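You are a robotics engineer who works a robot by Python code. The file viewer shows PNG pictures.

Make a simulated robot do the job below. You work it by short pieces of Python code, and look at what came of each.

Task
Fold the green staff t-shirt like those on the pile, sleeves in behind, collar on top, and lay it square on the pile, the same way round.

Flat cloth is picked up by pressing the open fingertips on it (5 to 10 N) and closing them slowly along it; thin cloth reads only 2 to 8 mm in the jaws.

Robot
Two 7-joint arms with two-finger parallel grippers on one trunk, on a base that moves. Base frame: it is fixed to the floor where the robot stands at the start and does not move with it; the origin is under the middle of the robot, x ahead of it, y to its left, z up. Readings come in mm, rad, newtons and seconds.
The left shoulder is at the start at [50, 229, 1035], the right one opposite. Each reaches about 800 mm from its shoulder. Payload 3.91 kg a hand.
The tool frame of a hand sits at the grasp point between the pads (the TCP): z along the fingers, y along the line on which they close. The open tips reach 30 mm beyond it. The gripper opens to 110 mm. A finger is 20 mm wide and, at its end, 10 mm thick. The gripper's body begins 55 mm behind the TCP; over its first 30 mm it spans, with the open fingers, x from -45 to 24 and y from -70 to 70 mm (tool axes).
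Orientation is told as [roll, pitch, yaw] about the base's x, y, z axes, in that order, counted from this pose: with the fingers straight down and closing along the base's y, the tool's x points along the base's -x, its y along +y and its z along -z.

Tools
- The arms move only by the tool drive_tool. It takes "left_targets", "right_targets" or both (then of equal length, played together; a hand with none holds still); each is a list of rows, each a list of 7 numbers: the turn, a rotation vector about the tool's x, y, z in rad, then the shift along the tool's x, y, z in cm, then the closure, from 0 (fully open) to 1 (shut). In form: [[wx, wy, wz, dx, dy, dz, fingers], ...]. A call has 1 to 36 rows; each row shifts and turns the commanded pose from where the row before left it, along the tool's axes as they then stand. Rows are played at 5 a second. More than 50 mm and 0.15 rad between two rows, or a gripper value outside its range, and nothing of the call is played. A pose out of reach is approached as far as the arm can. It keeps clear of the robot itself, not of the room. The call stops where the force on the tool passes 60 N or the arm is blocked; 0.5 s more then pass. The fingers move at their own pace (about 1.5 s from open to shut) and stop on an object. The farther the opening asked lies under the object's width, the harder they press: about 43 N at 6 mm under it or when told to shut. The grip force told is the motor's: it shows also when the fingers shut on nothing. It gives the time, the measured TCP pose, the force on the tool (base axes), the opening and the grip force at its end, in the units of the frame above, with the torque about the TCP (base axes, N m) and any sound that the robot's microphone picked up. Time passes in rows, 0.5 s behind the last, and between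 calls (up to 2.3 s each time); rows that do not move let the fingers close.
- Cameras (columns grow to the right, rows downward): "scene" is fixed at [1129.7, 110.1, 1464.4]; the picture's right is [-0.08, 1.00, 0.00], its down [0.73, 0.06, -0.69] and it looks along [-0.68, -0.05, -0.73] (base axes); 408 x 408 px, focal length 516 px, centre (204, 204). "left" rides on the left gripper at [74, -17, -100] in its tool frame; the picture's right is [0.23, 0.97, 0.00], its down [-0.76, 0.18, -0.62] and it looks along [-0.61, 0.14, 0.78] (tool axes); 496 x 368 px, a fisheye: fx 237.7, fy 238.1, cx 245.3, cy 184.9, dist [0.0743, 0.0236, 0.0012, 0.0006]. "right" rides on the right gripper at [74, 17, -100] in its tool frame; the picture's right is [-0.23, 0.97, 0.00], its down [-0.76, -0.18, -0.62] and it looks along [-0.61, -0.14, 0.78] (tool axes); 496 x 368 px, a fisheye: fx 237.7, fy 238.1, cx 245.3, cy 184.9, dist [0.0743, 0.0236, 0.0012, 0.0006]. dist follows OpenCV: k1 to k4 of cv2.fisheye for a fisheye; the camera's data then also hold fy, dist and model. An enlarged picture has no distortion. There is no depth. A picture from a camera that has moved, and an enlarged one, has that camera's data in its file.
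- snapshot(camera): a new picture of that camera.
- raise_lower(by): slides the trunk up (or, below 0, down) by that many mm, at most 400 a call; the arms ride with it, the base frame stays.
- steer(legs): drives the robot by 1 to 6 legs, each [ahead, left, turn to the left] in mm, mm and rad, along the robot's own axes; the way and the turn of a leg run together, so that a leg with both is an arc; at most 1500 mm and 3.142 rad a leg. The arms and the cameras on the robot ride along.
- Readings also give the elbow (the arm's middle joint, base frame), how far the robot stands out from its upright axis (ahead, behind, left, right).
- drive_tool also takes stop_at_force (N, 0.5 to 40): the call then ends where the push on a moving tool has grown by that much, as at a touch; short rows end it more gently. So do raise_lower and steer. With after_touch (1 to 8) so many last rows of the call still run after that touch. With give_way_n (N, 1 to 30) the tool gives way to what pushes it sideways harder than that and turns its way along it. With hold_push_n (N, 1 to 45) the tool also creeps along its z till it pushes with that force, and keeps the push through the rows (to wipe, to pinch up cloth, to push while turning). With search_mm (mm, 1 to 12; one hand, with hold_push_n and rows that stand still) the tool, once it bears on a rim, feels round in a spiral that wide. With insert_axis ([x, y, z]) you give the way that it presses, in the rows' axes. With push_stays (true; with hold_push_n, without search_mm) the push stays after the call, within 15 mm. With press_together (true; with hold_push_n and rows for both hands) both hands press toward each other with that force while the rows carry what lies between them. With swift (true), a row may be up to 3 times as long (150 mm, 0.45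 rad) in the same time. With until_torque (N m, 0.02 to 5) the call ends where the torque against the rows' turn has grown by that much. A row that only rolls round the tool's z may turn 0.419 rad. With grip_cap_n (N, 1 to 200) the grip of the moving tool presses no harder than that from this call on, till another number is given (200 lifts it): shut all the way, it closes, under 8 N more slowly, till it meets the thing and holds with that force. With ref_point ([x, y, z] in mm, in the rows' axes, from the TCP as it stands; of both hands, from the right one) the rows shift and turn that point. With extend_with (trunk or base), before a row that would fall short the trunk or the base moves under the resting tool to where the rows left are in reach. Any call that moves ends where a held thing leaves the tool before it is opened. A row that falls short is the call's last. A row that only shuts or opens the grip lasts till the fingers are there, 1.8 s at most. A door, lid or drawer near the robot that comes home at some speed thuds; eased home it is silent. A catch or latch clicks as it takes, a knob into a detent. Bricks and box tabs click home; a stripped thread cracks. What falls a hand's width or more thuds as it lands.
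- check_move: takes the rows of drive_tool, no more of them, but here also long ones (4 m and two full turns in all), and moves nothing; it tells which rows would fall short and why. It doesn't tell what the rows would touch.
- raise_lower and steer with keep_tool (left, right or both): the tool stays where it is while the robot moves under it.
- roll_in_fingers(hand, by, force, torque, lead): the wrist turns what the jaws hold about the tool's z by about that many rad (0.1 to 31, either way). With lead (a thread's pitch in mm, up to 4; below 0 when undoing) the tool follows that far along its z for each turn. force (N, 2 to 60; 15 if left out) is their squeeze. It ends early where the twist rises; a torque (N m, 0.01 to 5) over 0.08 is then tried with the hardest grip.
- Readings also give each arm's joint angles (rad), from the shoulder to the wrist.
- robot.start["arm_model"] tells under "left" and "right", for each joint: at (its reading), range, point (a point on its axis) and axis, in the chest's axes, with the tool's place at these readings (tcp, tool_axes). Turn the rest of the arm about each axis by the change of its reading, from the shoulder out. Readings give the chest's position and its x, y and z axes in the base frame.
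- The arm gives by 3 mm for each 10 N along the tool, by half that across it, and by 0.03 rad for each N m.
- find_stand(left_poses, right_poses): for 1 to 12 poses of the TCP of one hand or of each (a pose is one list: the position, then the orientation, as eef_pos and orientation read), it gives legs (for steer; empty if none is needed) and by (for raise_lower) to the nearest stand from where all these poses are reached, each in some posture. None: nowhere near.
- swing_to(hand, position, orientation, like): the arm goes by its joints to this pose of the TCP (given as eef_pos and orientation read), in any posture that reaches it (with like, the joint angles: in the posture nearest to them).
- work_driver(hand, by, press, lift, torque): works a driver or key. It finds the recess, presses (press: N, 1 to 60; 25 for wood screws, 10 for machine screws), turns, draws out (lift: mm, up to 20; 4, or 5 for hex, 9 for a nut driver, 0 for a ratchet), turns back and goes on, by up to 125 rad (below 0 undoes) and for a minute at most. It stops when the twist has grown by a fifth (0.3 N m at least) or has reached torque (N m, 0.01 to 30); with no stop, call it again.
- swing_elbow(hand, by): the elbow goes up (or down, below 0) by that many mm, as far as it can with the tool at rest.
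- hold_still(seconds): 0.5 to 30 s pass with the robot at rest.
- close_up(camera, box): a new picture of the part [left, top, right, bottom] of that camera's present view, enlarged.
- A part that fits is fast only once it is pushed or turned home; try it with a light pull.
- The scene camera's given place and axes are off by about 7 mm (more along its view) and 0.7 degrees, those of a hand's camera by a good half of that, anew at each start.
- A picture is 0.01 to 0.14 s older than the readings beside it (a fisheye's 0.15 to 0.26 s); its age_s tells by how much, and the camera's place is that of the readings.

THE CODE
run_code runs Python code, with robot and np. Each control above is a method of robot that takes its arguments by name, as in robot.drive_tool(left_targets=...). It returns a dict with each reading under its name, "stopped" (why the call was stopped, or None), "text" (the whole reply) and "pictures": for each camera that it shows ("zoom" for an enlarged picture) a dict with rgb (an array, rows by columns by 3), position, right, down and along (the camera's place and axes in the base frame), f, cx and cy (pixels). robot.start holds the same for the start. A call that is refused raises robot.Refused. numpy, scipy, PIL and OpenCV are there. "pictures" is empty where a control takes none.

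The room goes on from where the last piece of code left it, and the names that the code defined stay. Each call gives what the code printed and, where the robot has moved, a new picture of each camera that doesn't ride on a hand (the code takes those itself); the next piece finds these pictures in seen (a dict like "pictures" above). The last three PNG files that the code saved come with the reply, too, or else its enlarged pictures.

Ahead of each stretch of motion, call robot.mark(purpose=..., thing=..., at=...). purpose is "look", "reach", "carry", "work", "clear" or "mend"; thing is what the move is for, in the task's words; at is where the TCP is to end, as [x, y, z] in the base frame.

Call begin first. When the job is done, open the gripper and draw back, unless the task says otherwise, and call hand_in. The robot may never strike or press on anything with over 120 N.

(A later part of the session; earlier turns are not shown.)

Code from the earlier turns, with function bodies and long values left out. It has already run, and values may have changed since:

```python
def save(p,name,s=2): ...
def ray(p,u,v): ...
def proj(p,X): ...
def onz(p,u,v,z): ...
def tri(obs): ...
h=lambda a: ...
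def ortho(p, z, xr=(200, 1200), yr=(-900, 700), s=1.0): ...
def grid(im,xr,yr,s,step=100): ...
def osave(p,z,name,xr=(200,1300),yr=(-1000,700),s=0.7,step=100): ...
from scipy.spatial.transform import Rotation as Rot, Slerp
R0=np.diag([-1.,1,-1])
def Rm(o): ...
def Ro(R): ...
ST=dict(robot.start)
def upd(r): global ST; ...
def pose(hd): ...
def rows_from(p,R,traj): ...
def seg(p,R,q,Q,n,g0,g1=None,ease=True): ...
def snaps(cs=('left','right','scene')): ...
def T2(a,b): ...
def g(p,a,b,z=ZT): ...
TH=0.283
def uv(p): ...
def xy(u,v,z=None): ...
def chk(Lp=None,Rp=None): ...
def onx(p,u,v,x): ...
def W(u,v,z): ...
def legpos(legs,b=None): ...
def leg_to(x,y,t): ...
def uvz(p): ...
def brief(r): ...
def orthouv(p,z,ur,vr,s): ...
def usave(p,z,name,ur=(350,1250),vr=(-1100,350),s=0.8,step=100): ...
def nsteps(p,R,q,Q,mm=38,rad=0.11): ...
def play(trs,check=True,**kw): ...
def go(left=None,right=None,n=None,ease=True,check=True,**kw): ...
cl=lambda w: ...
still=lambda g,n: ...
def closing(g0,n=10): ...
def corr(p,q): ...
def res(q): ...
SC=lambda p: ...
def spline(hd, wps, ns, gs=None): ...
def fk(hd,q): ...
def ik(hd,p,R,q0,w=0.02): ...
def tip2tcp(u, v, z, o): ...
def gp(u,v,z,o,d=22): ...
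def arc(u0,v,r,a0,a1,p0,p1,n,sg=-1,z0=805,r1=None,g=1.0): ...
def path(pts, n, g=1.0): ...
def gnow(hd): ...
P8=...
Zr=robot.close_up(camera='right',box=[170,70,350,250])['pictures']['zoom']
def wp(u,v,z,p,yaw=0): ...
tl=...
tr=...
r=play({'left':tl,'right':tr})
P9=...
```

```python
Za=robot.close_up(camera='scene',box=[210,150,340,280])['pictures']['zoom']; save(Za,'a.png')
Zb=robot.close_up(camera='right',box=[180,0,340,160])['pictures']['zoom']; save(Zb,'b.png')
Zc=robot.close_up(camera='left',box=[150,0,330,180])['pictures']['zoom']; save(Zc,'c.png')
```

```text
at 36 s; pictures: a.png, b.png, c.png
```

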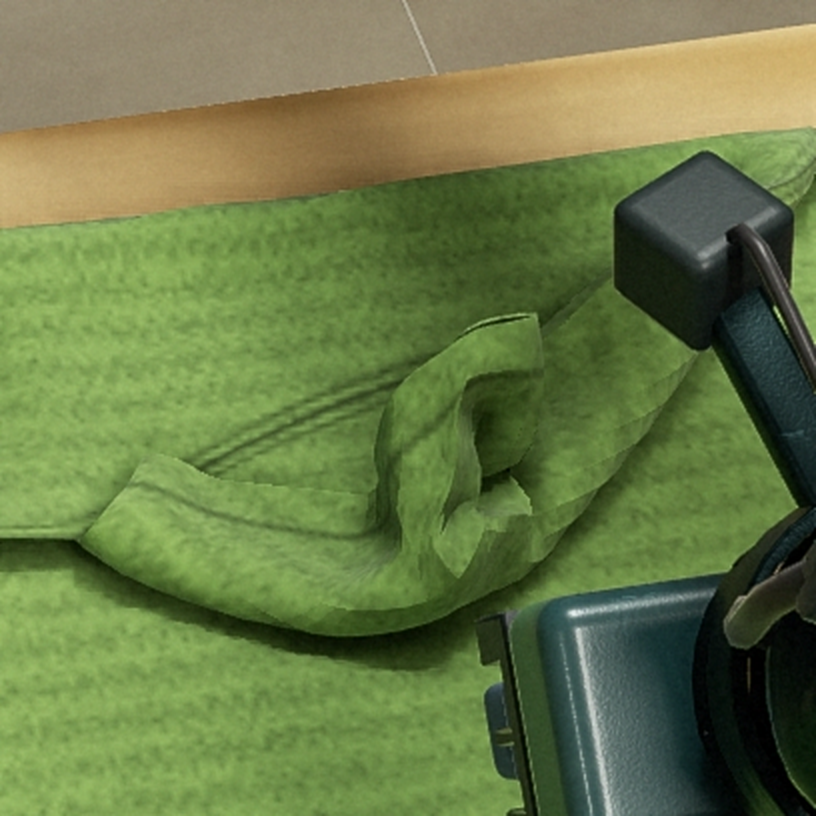

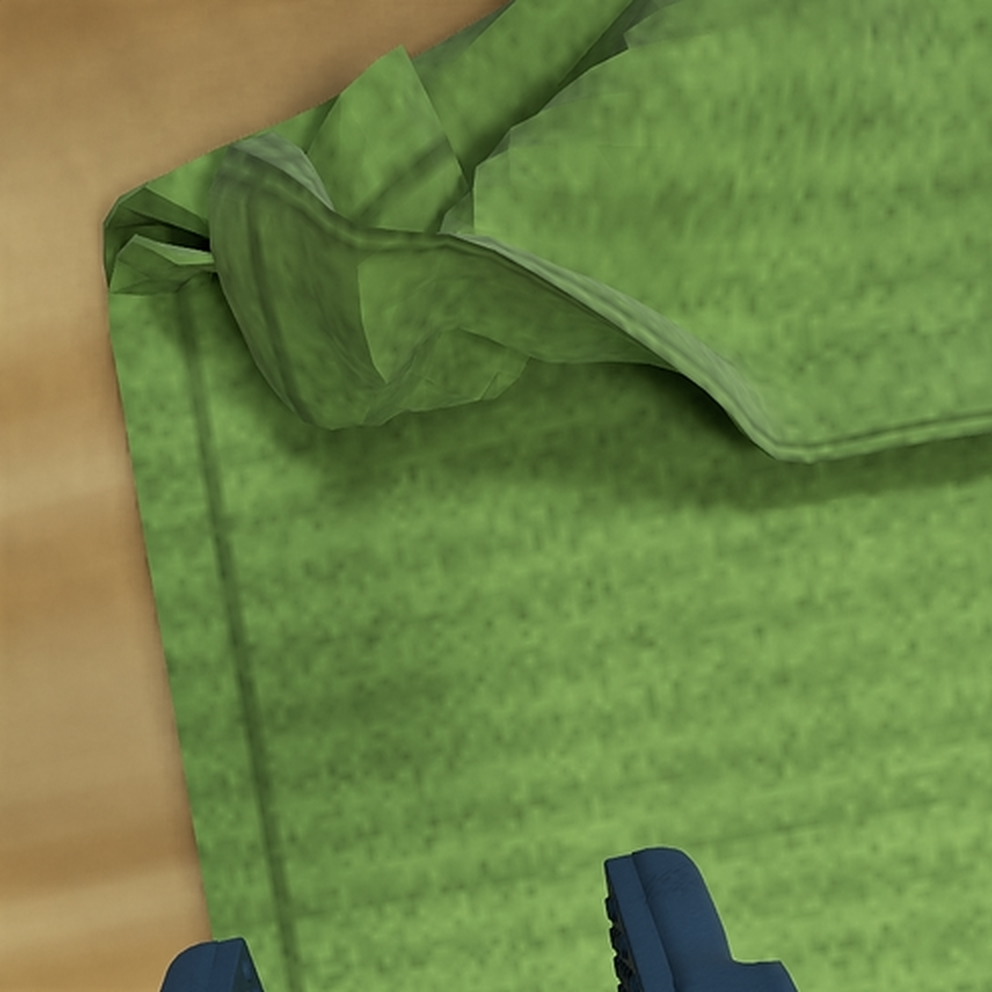

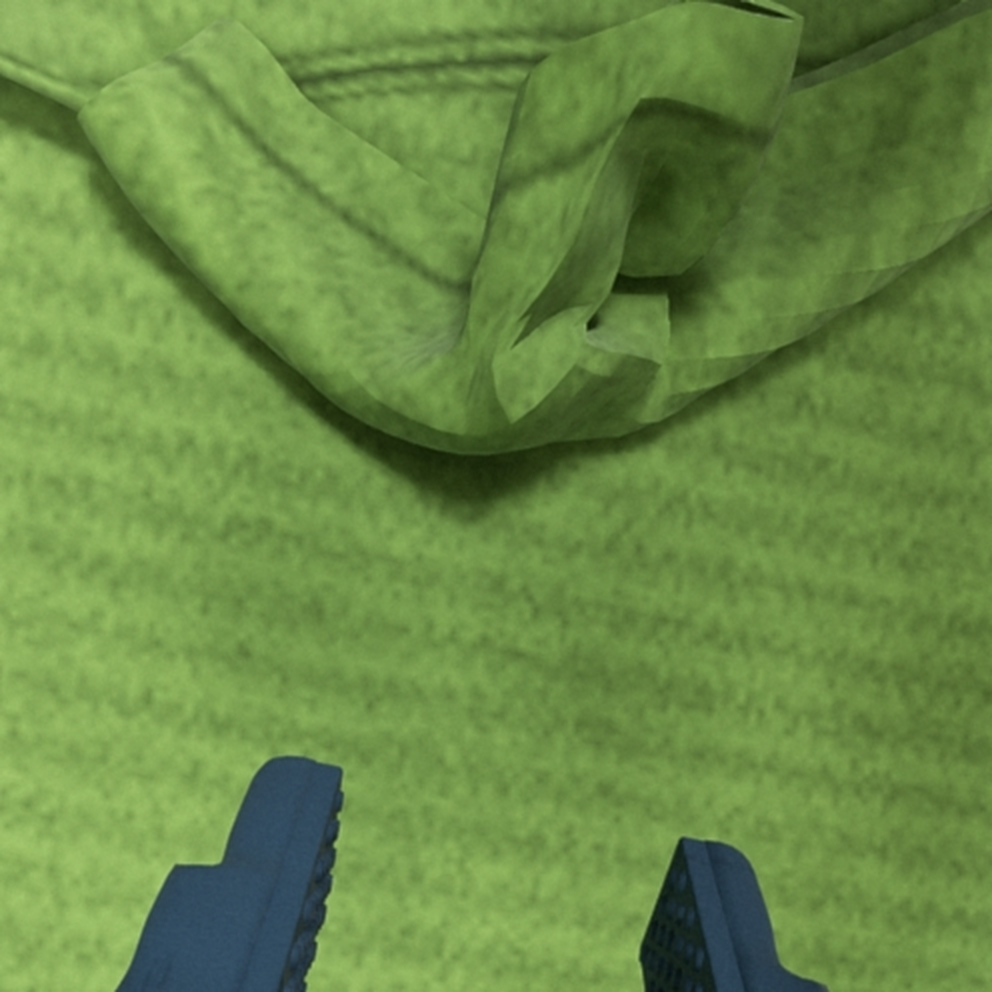

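```python
def T(*obs):
    X,e=tri([(p,h(a),h(b)) for p,a,b in obs]); return uvz(X),e
Zas=SC(Za)
print('tip',T((Zas,537,315),(Zc,803,18)))
print('tip2',T((Zas,470,330),(Zc,690,2)))
print('kink',T((Zas,400,385),(Zc,528,78)))
print('low',T((Zas,160,455),(Zc,230,18)))
print('armpit',T((Zas,80,541),(Zc,80,112)))
print('bump',T((Zas,458,577),(Zc,510,422)))
print('bump2',T((Zas,530,513),(Zc,660,362)))
print('cuffkink',T((Zas,378,495),(Zc,487,215)))
Zd=robot.close_up(camera='scene',box=[0,190,80,270])['pictures']['zoom']; save(Zd,'a.png')
usave(P9['right'],810,'b.png',ur=(450,700),vr=(-550,-250),s=3,step=50)
usave(SC(P9['scene']),810,'c.png',ur=(420,760),vr=(-470,220),s=1.6,step=50)
```

```text
tip ((596.5, 36.9, 862.2), [1.6, 1.6])
tip2 ((598.4, 18.9, 861.6), [2.1, 2.1])
kink ((616.7, -4.1, 864.0), [3.3, 3.3])
low ((592.5, -57.9, 823.8), [2.2, 2.2])
armpit ((611.5, -82.9, 817.5), [2.1, 2.1])
bump ((655.6, 2.4, 837.4), [2.1, 2.1])
bump2 ((637.2, 27.3, 834.7), [2.2, 2.2])
cuffkink ((616.5, -6.9, 826.4), [0.7, 0.7])
at 36 s; pictures: a.png, b.png, c.png
```

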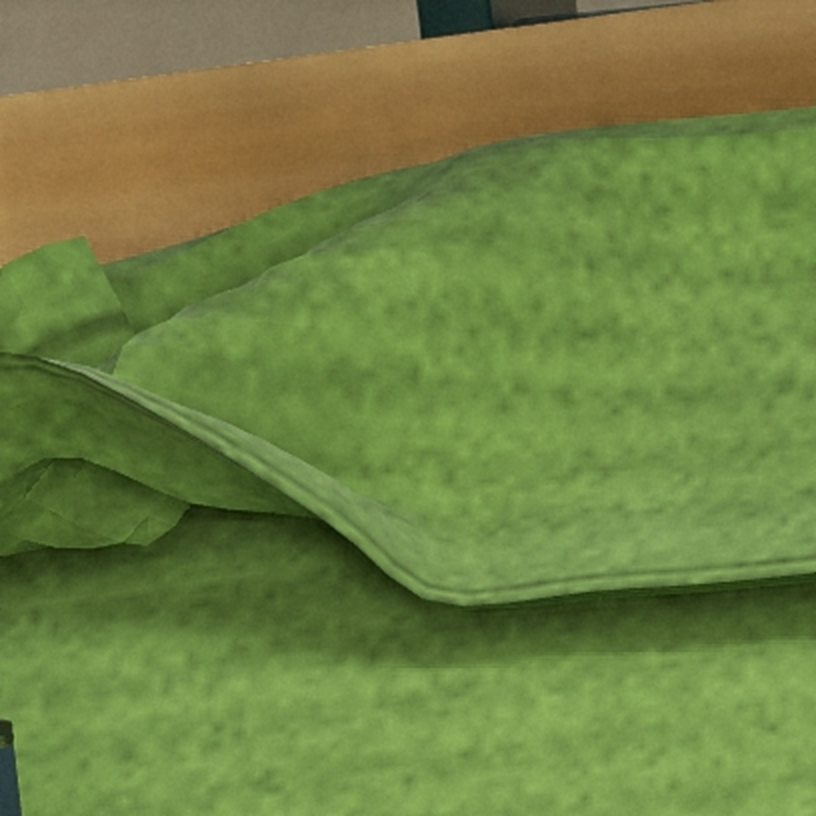

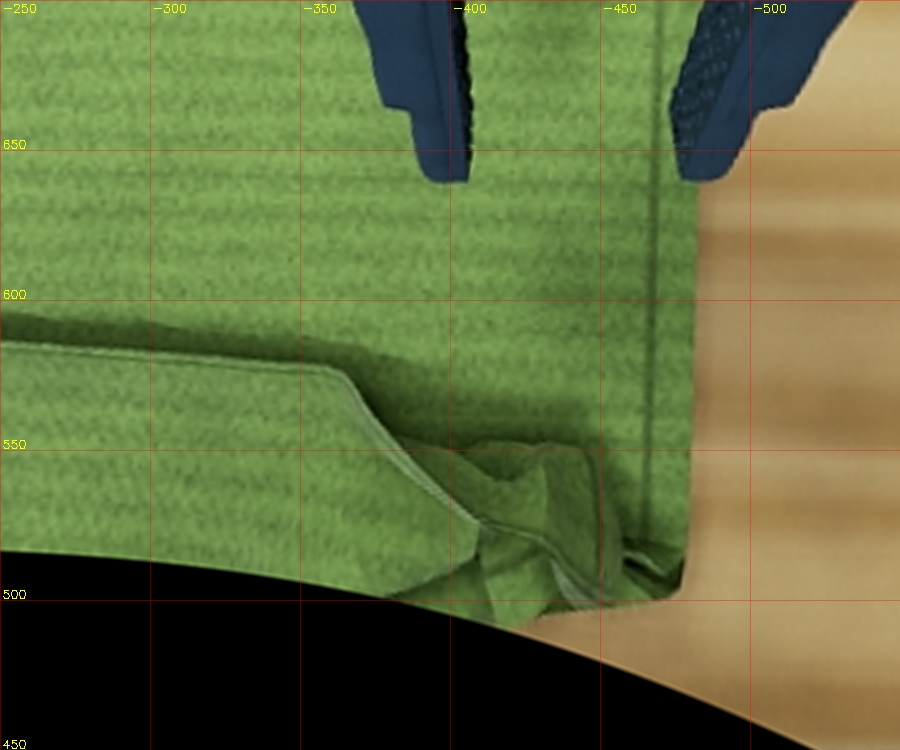

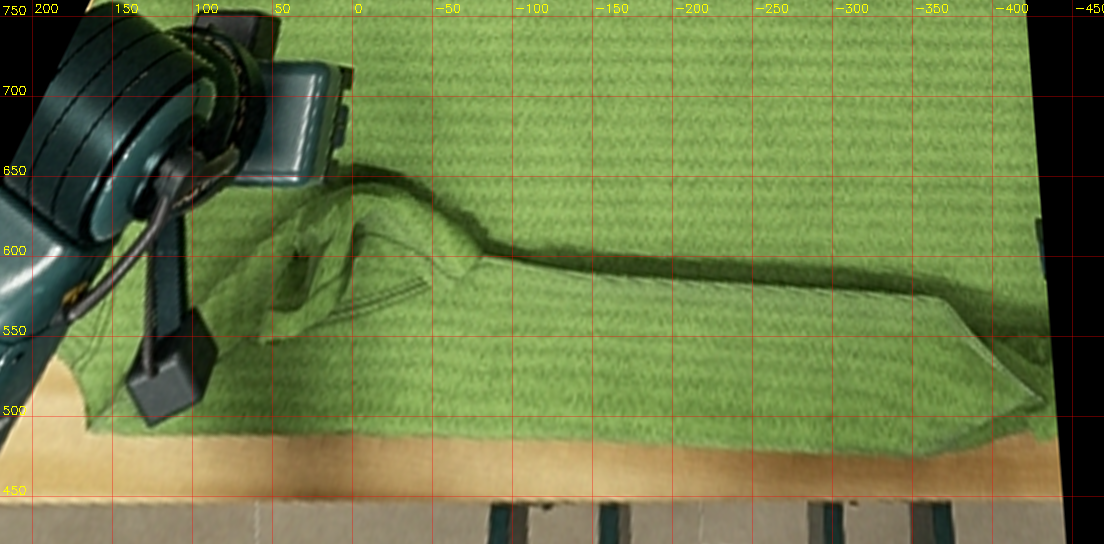

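```python
Zds=SC(Zd)
print('kink',T((Zds,440,600),(Zb,785,460)))
print('lobe',T((Zds,83,237),(Zb,402,47)))
print('lowbump',T((Zds,147,545),(Zb,500,398)))
print('ridge',T((Zds,120,348),(Zb,475,165)))
for a in [(370,240),(445,235),(320,225),(240,145)]:
    print(a,[uvz(onz(Zb,h(a[0]),h(a[1]),z)) for z in (820,830,840,850)])
print([uvz(onz(Zds,h(30),h(355),z)) for z in (820,830,840,850)])
```

```text
kink ((581.5, -365.1, 819.0), [0.4, 0.4])
lobe ((516.0, -416.6, 841.7), [0.2, 0.2])
lowbump ((558.1, -410.7, 815.5), [1.0, 1.0])
ridge ((536.1, -409.7, 839.1), [2.1, 2.1])
(370, 240) [(527.9, -427.5, 820.0), (534.4, -427.1, 830.0), (541.0, -426.7, 840.0), (547.5, -426.4, 850.0)]
(445, 235) [(530.6, -414.6, 820.0), (537.0, -414.8, 830.0), (543.4, -415.1, 840.0), (549.8, -415.3, 850.0)]
(320, 225) [(523.1, -435.6, 820.0), (529.9, -434.8, 830.0), (536.6, -434.1, 840.0), (543.4, -433.4, 850.0)]
(240, 145) [(506.2, -446.9, 820.0), (513.8, -445.6, 830.0), (521.3, -444.3, 840.0), (528.9, -443.1, 850.0)]
[(519.4, -430.5, 820.0), (528.9, -427.1, 830.0), (538.4, -423.6, 840.0), (547.8, -420.2, 850.0)]
at 36 s; pictures: none, as the robot has not moved
```

```python
def OR(pitch=0,yaw=0,roll=0,th=None):
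    th=TH if th is None else th
    return (Rot.from_euler('z',th)*Rot.from_euler('y',pitch)*Rot.from_euler('x',roll)*Rot.from_euler('z',yaw)).as_matrix()@R0
def tp(u,v,z,R,d=30): return (np.array(W(u,v,z))-d*R[:,2],R)
def tip(hd,d=30):
    p,R=pose(hd); return uvz(p+d*R[:,2])
robot.mark(purpose='mend',thing='curled near sleeve and hem corner of the green staff t-shirt',at=list(tp(525,-440,872,OR(0.25,-np.pi/2))[0]))
tl=spline('left',[tp(605,25,895,OR(0.1,np.pi/2))],[13],[cl(44)])
tr=spline('right',[tp(527,-440,872,OR(0.25,-np.pi/2))],[13],[cl(40)])
r=play({'left':tl,'right':tr})
if r:
  P10=snaps()
  Zl=robot.close_up(camera='left',box=[150,50,350,250])['pictures']['zoom']; save(Zl,'a.png')
  Zr=robot.close_up(camera='right',box=[160,50,360,250])['pictures']['zoom']; save(Zr,'b.png')
```

```text
t 39.1 stopped: None
left uvz (606.7, 25.2, 924.7) xy [575.5, 193.6] [0.096, 0.002, 1.861] F [0.4, 0.0, 0.6] w 43.9 gf 0.1 elb (446.1, 267.1, 1136.0)
right uvz (533.7, -440.2, 900.8) xy [635.4, -273.7] [-0.246, 0.005, -1.285] F [-0.4, 0.0, 0.5] w 41.4 gf 0.1 elb (470.5, -717.0, 1135.0)
base [328.9, -142.9, 0.285] [ 276. -229.] chest [331.4, -144.1, 1034.7] out [400.0, 300.0, 570.0, 550.0]
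> left joints allow a turn about the tool's z of: [2.443, -3.665]
> right joints allow a turn about the tool's z of: [3.491, -2.793]
at 39 s; pictures: scene, a.png, b.png
```

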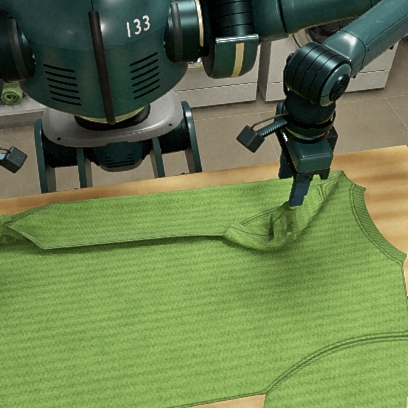

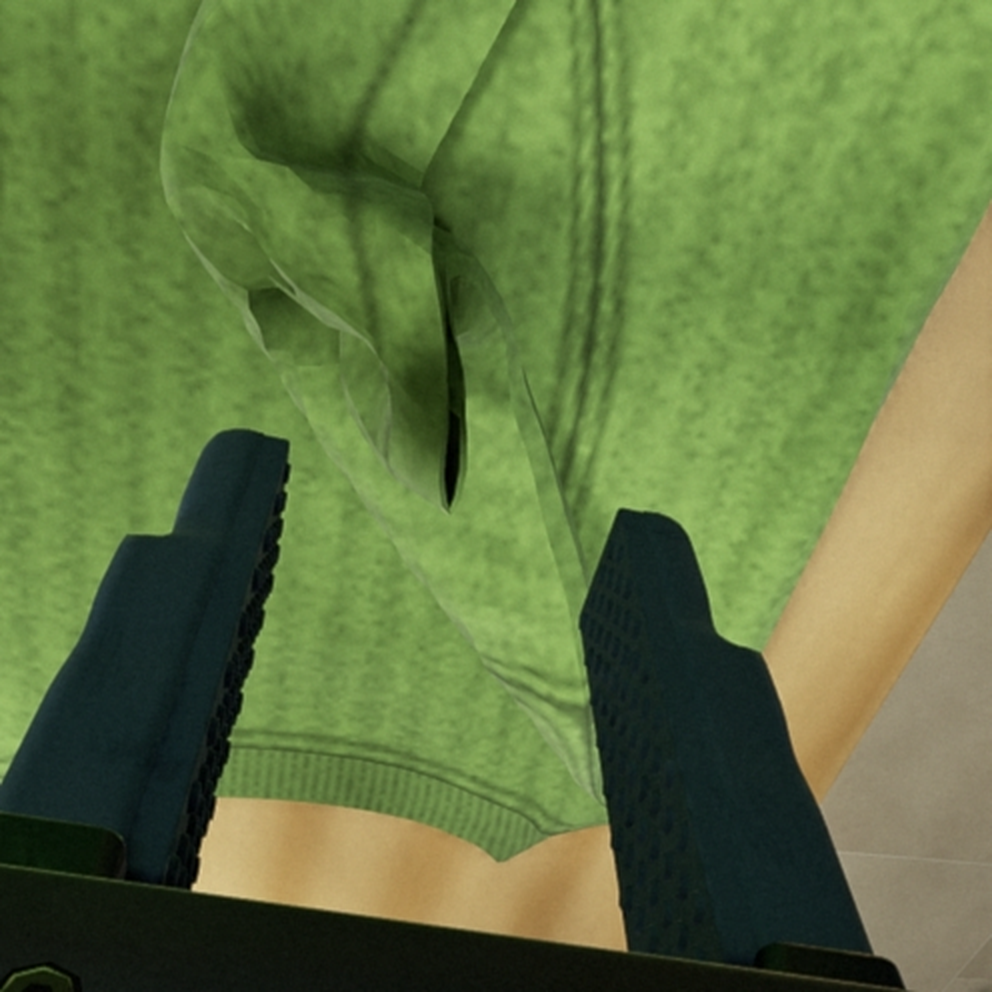

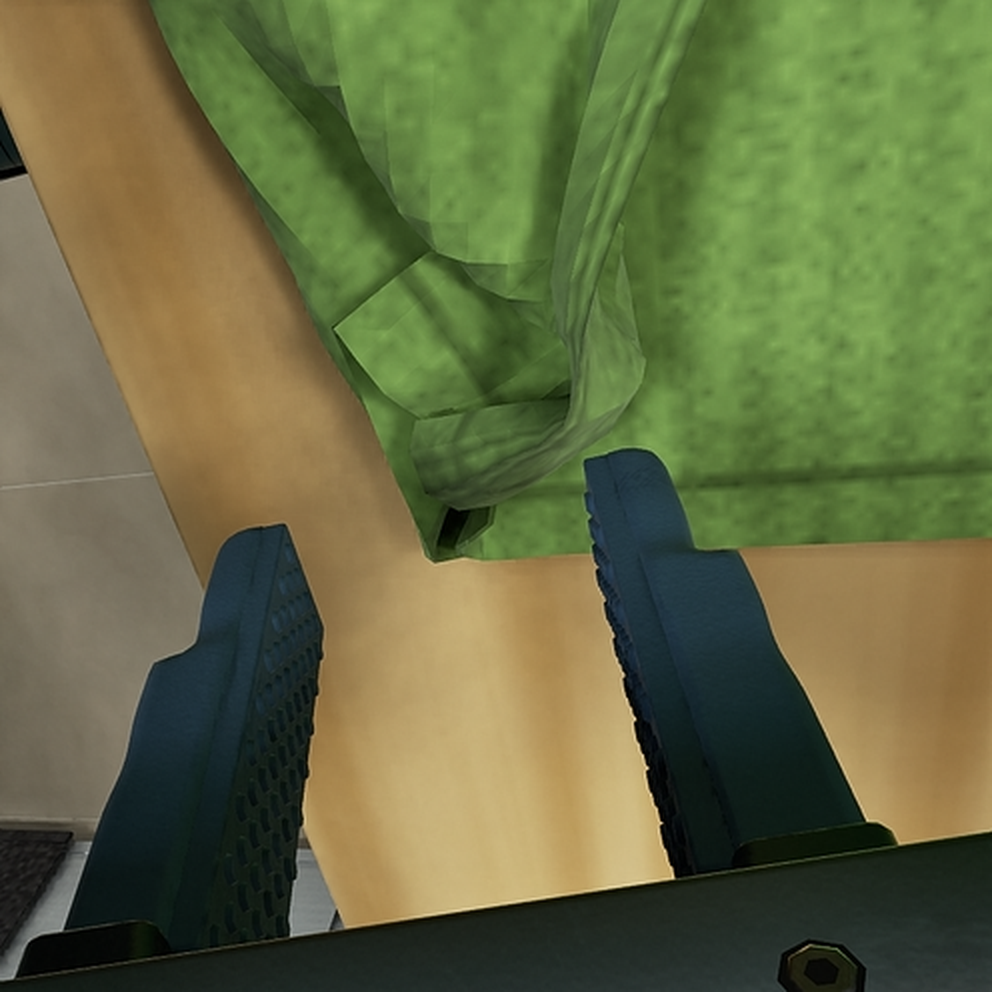

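```python
print('sleeve tip',T((Zl,448,510),(Zc,803,18)),T((Zl,448,510),(Zas,537,315)))
print('kink',T((Zl,432,235),(Zc,528,78)))
print('lobe',T((Zr,335,328),(Zb,402,47)))
print('corner',T((Zr,412,422),(Zb,265,132)),T((Zr,425,492),(Zb,215,170)))
print('edge',T((Zr,572,395),(Zb,370,240)), T((Zr,540,465),(Zb,320,225)))
print('hemfold',T((Zr,430,560),(Zb,105,215)))
```

```text
sleeve tip ((602.5, 36.6, 867.8), [1.5, 1.5]) ((603.1, 34.0, 872.9), [1.2, 1.2])
kink ((612.7, -2.7, 854.3), [0.9, 0.9])
lobe ((509.1, -418.4, 837.2), [3.1, 3.1])
corner ((513.9, -441.1, 831.5), [0.2, 0.2]) ((515.9, -452.0, 833.2), [2.9, 2.9])
edge ((548.3, -427.7, 853.9), [2.1, 2.1]) ((544.0, -435.4, 856.4), [3.9, 3.9])
hemfold ((508.5, -475.0, 820.5), [2.7, 2.7])
at 39 s; pictures: none, as the robot has not moved
```

```python
RL=OR(0.1,np.pi/2); RR=OR(0.25,-np.pi/2)
tl=spline('left',[tp(606,20,847,RL),tp(607,20,847,RL),tp(607,20,847,RL)],[4,5,2],[cl(44),1,1])
tr=spline('right',[tp(527,-444,826,RR),tp(531,-444,826,RR),tp(531,-444,826,RR)],[4,5,2],[cl(44),1,1])
r=play({'left':tl,'right':tr})
if r:
  Zl=robot.close_up(camera='left',box=[150,50,350,250])['pictures']['zoom']; save(Zl,'a.png')
  Zr=robot.close_up(camera='right',box=[160,50,360,250])['pictures']['zoom']; save(Zr,'b.png')
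```

```text
t 47.0 stopped: None
left uvz (610.2, 19.9, 877.5) xy [580.4, 189.5] [0.103, 0.0, 1.85] F [0.1, 0.2, 0.2] w 2.7 gf 26.4 elb (463.5, 265.1, 1118.0)
right uvz (538.4, -444.1, 855.4) xy [641.0, -276.1] [-0.253, -0.004, -1.293] F [-0.6, 0.0, 0.8] w 2.7 gf 17.0 elb (484.5, -715.8, 1118.0)
base [328.9, -142.9, 0.285] [ 276. -229.] chest [331.3, -144.1, 1035.1] out [400.0, 300.0, 560.0, 550.0]
> left joints allow a turn about the tool's z of: [2.443, -3.665]
> right joints allow a turn about the tool's z of: [3.491, -2.618]
at 47 s; pictures: scene, a.png, b.png
```

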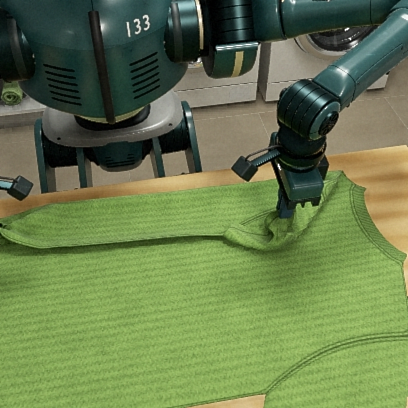

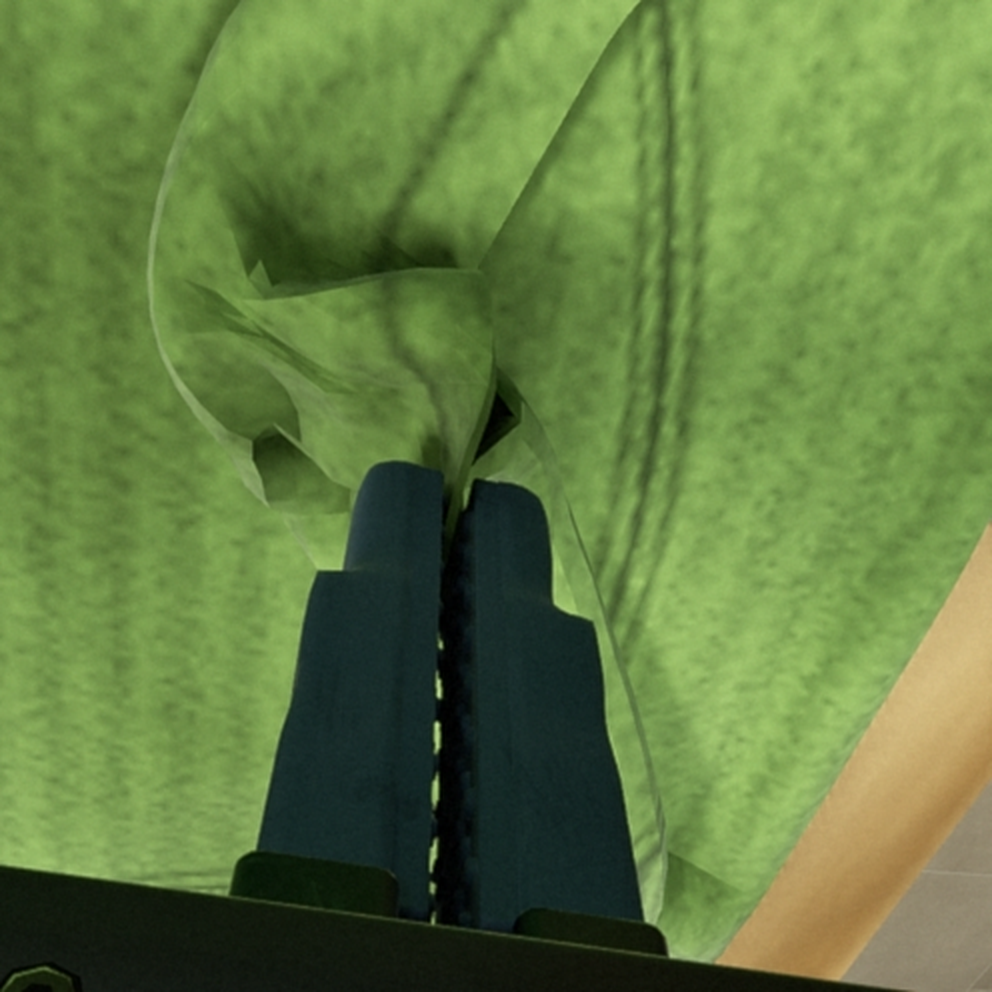

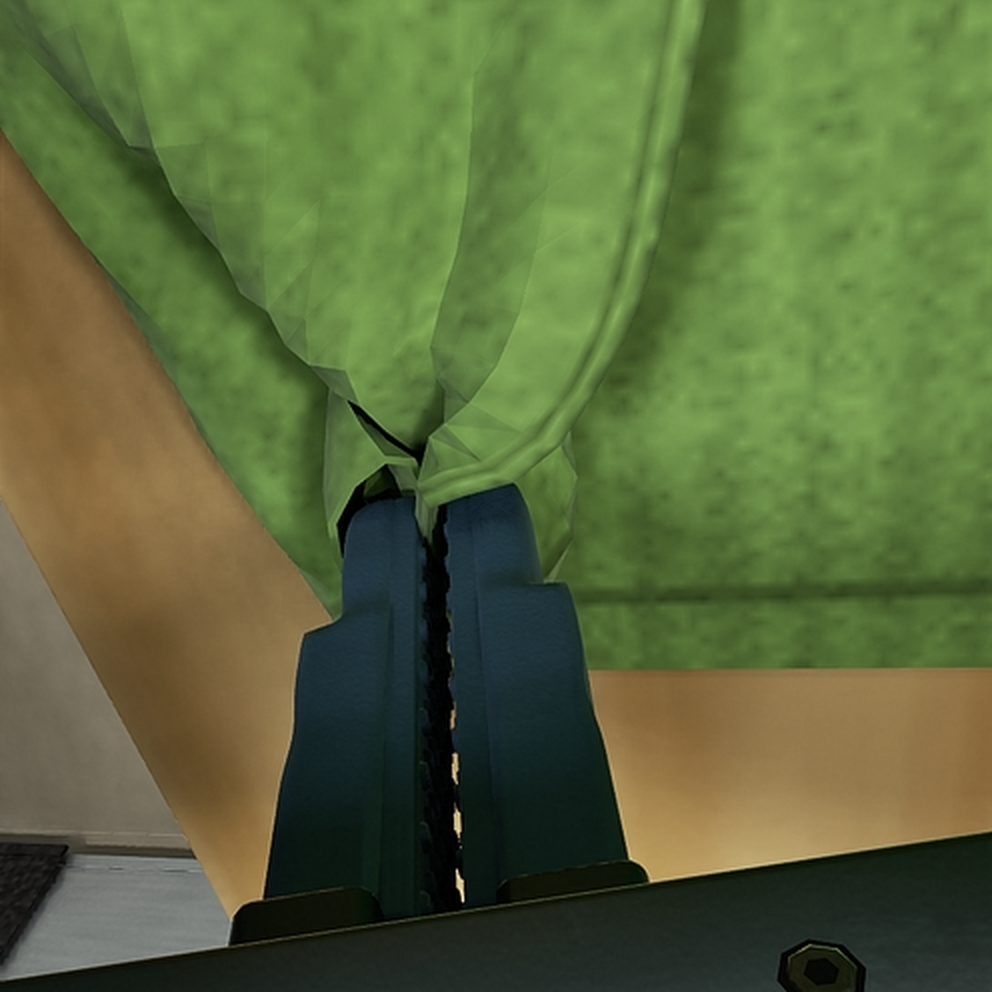

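```python
RL2=OR(0.7,np.pi/2); RR2=OR(0.7,-np.pi/2)
tl=spline('left',[tp(645,20,868,OR(0.45,np.pi/2)),tp(682,20,832,RL2)],[5,5])
tr=spline('right',[tp(540,-460,848,OR(0.5,-np.pi/2)),tp(568,-468,826,RR2)],[5,5])
r=play({'left':tl,'right':tr})
if r:
  P11=snaps()
  save(P11['left'],'a.png'); save(P11['right'],'b.png'); save(P11['scene'],'c.png')
```

```text
t 49.5 stopped: None
left uvz (701.5, 19.8, 854.1) xy [668.1, 214.9] [0.698, 0.002, 1.854] F [-0.1, 0.2, 0.1] w 2.7 gf 25.9 elb (580.8, 167.3, 1096.1)
right uvz (587.1, -468.0, 848.4) xy [694.4, -285.5] [-0.7, 0.006, -1.288] F [-1.7, 0.1, 1.8] w 2.5 gf 15.8 elb (531.9, -684.8, 1102.9)
base [328.9, -142.9, 0.285] [ 276. -229.] chest [331.1, -144.3, 1035.6] out [600.0, 300.0, 470.0, 530.0]
> left joints allow a turn about the tool's z of: [2.094, -4.189]
> right joints allow a turn about the tool's z of: [3.84, -2.443]
at 50 s; pictures: scene, a.png, b.png, c.png
```

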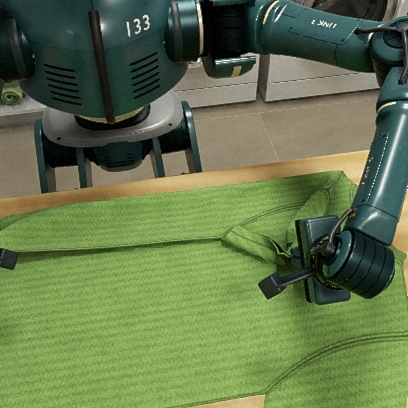

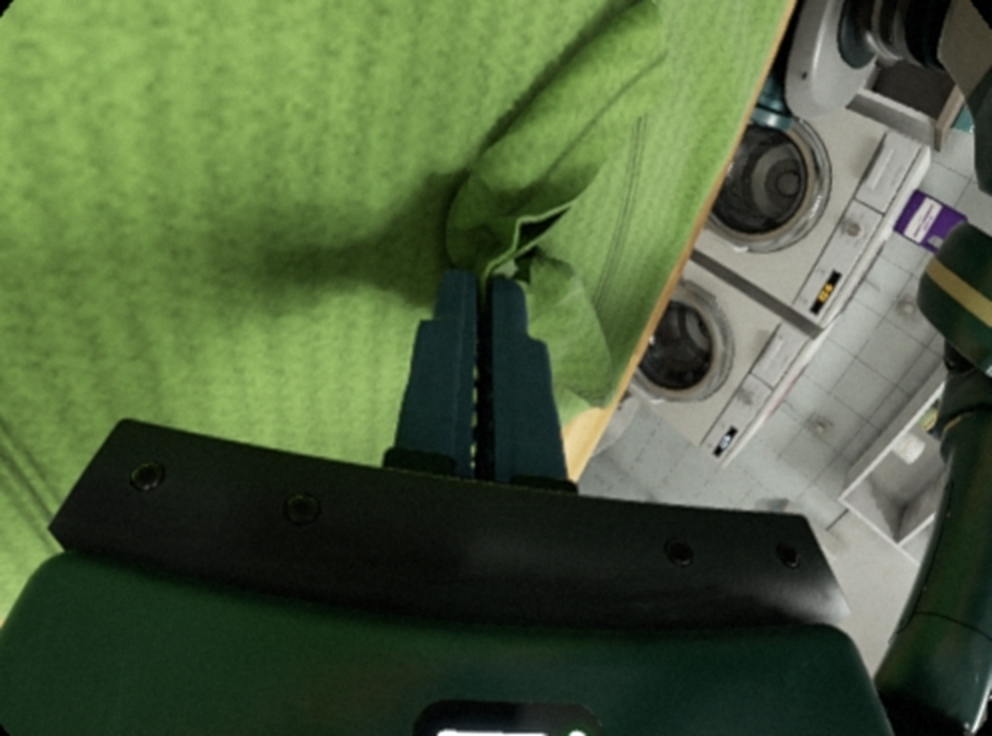

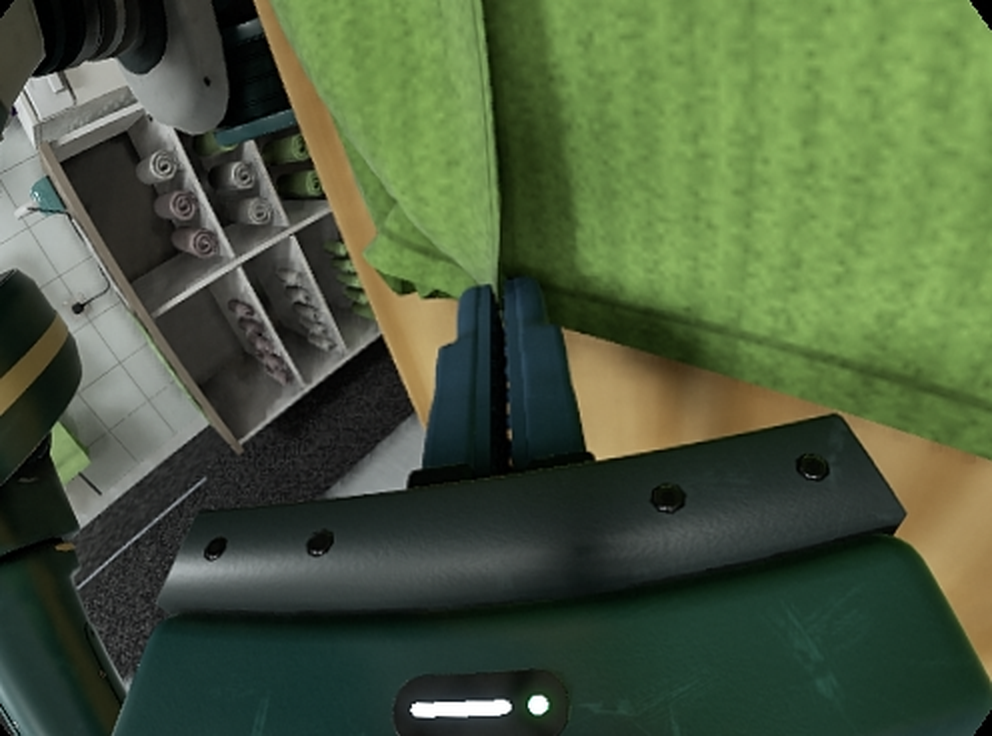

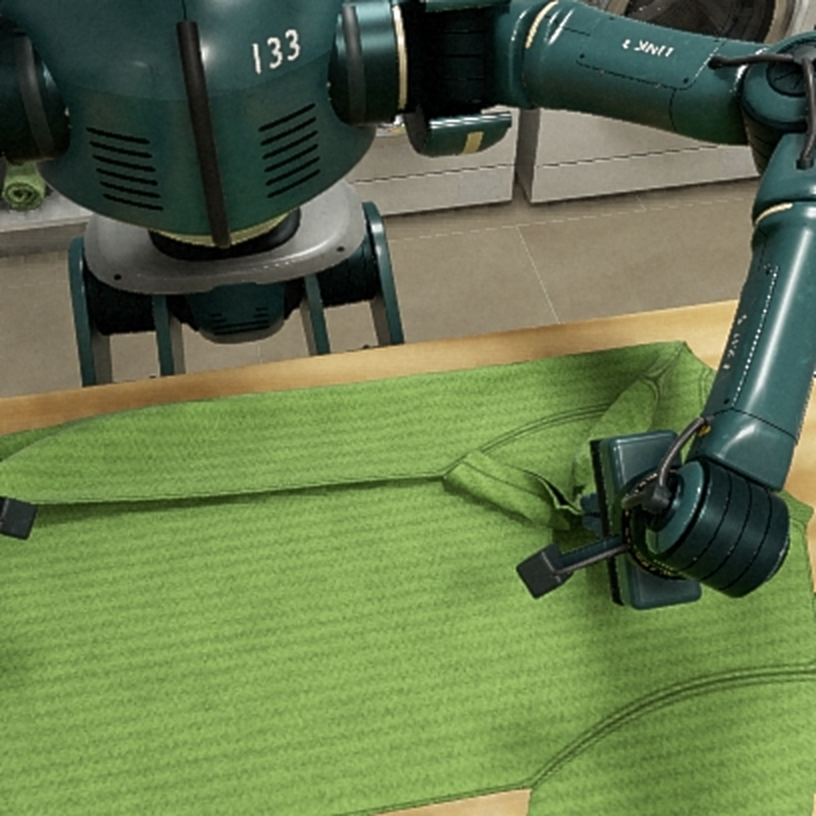

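```python
tl=spline('left',[tp(706,20,824,OR(0.75,np.pi/2))],[4])
tr=spline('right',[tp(584,-471,822,OR(0.72,-np.pi/2))],[4])
r=play({'left':tl,'right':tr})
if r:
  P11=snaps()
  save(robot.close_up(camera='left',box=[170,0,370,200])['pictures']['zoom'],'a.png'); save(robot.close_up(camera='right',box=[130,30,300,200])['pictures']['zoom'],'b.png'); save(P11['scene'],'c.png')
```

```text
t 53.4 stopped: None
left uvz (726.3, 20.5, 846.5) xy [691.7, 222.5] [0.754, -0.004, 1.855] F [-0.2, 0.0, 0.0] w 2.7 gf 26.3 elb (598.6, 142.6, 1079.9)
right uvz (604.4, -470.4, 845.2) xy [711.7, -282.9] [-0.716, 0.0, -1.288] F [-1.5, 0.1, 1.9] w 2.5 gf 16.5 elb (540.6, -676.8, 1099.9)
base [328.9, -142.9, 0.285] [ 276. -229.] chest [331.3, -144.2, 1035.6] out [640.0, 300.0, 450.0, 520.0]
> left joints allow a turn about the tool's z of: [1.92, -4.189]
> right joints allow a turn about the tool's z of: [3.84, -2.443]
at 53 s; pictures: scene, a.png, b.png, c.png
```

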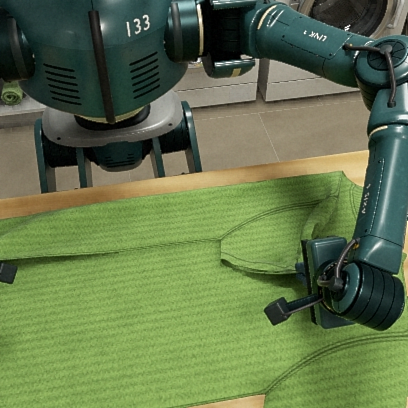

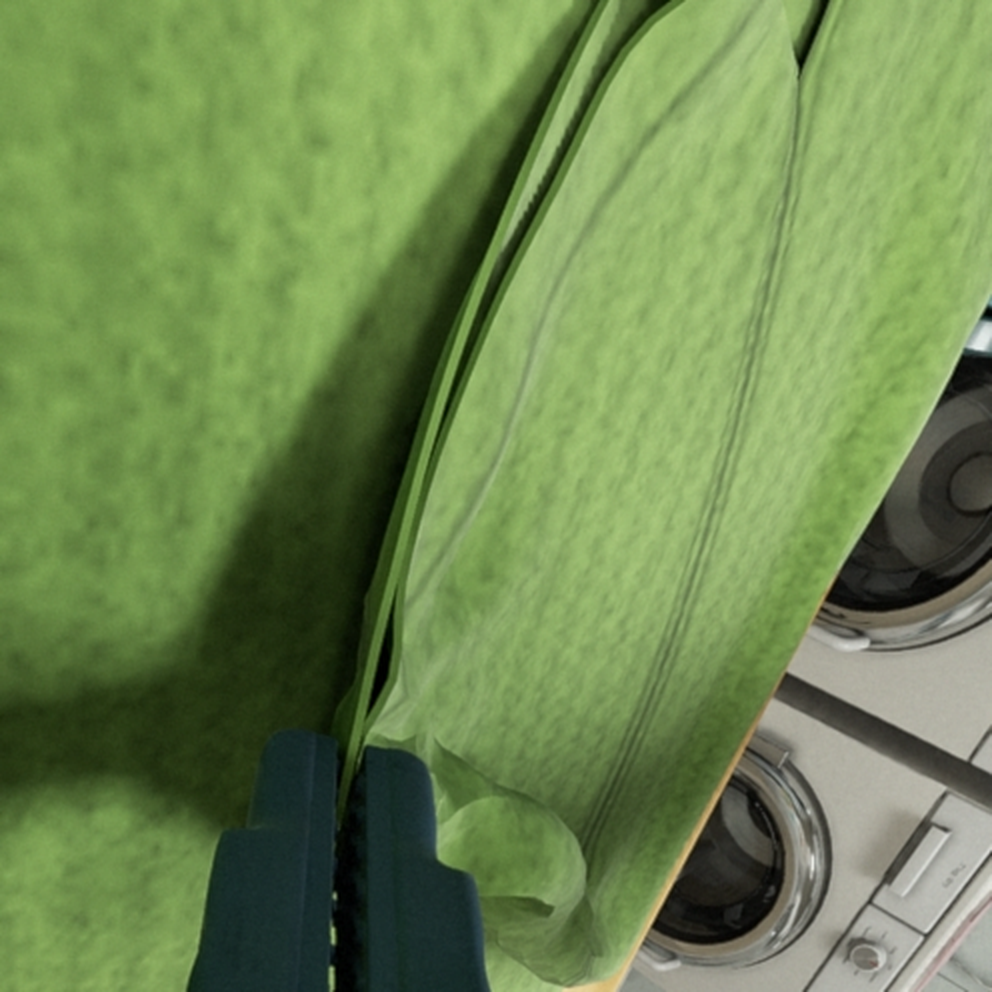

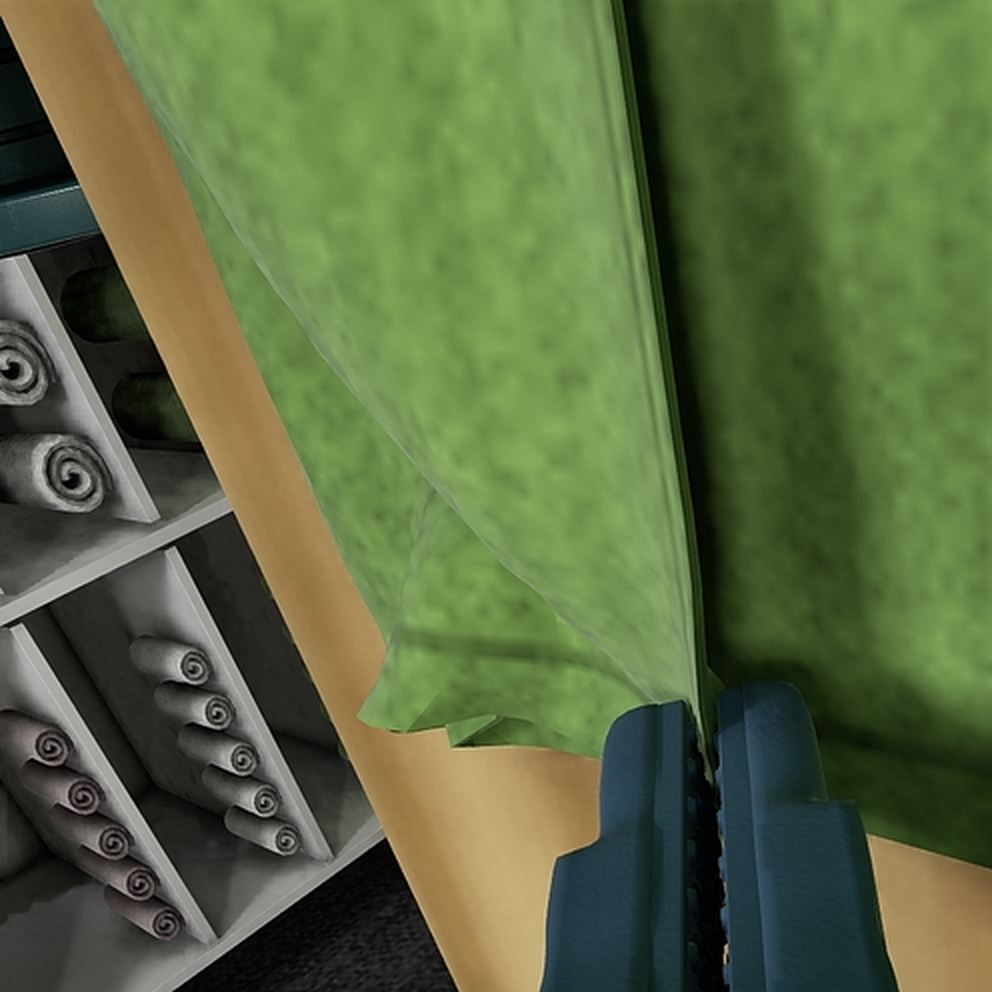

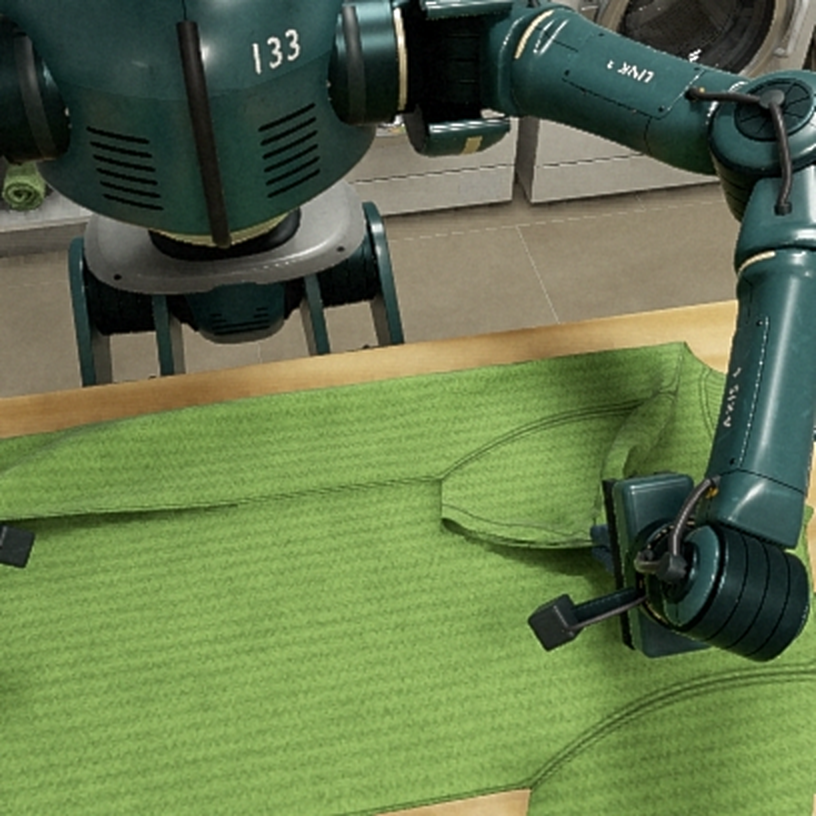

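```python
RL2=OR(0.75,np.pi/2); RR2=OR(0.72,-np.pi/2)
tl=spline('left',[tp(717,24,820,RL2),tp(717,24,821,RL2),tp(745,24,835,RL2),tp(800,24,885,OR(0.2,np.pi/2))],[3,3,2,6],[1,cl(20),cl(22),cl(36)])
tr=spline('right',[tp(592,-473,819,RR2),tp(592,-473,820,RR2),tp(620,-473,835,RR2),tp(700,-468,885,OR(0.2,-np.pi/2))],[3,3,2,6],[1,cl(20),cl(22),cl(36)])
r=play({'left':tl,'right':tr})
if r:
  P12=snaps()
  save(P12['left'],'a.png'); save(P12['right'],'b.png'); save(P12['scene'],'c.png')
```

```text
t 61.8 stopped: None
left uvz (806.0, 24.2, 914.6) xy [767.2, 248.3] [0.195, 0.002, 1.848] F [0.3, -0.2, 0.2] w 36.9 gf 0.1 elb (575.5, 156.4, 1134.9)
right uvz (706.1, -467.5, 914.1) xy [808.5, -251.7] [-0.204, -0.005, -1.283] F [-0.4, -0.4, 0.4] w 36.1 gf 0.1 elb (529.5, -671.6, 1141.0)
base [328.9, -142.9, 0.285] [ 276. -229.] chest [331.6, -144.1, 1035.0] out [620.0, 300.0, 460.0, 510.0]
> left joints allow a turn about the tool's z of: [1.92, -4.189]
> right joints allow a turn about the tool's z of: [3.84, -2.269]
at 62 s; pictures: scene, a.png, b.png, c.png
```

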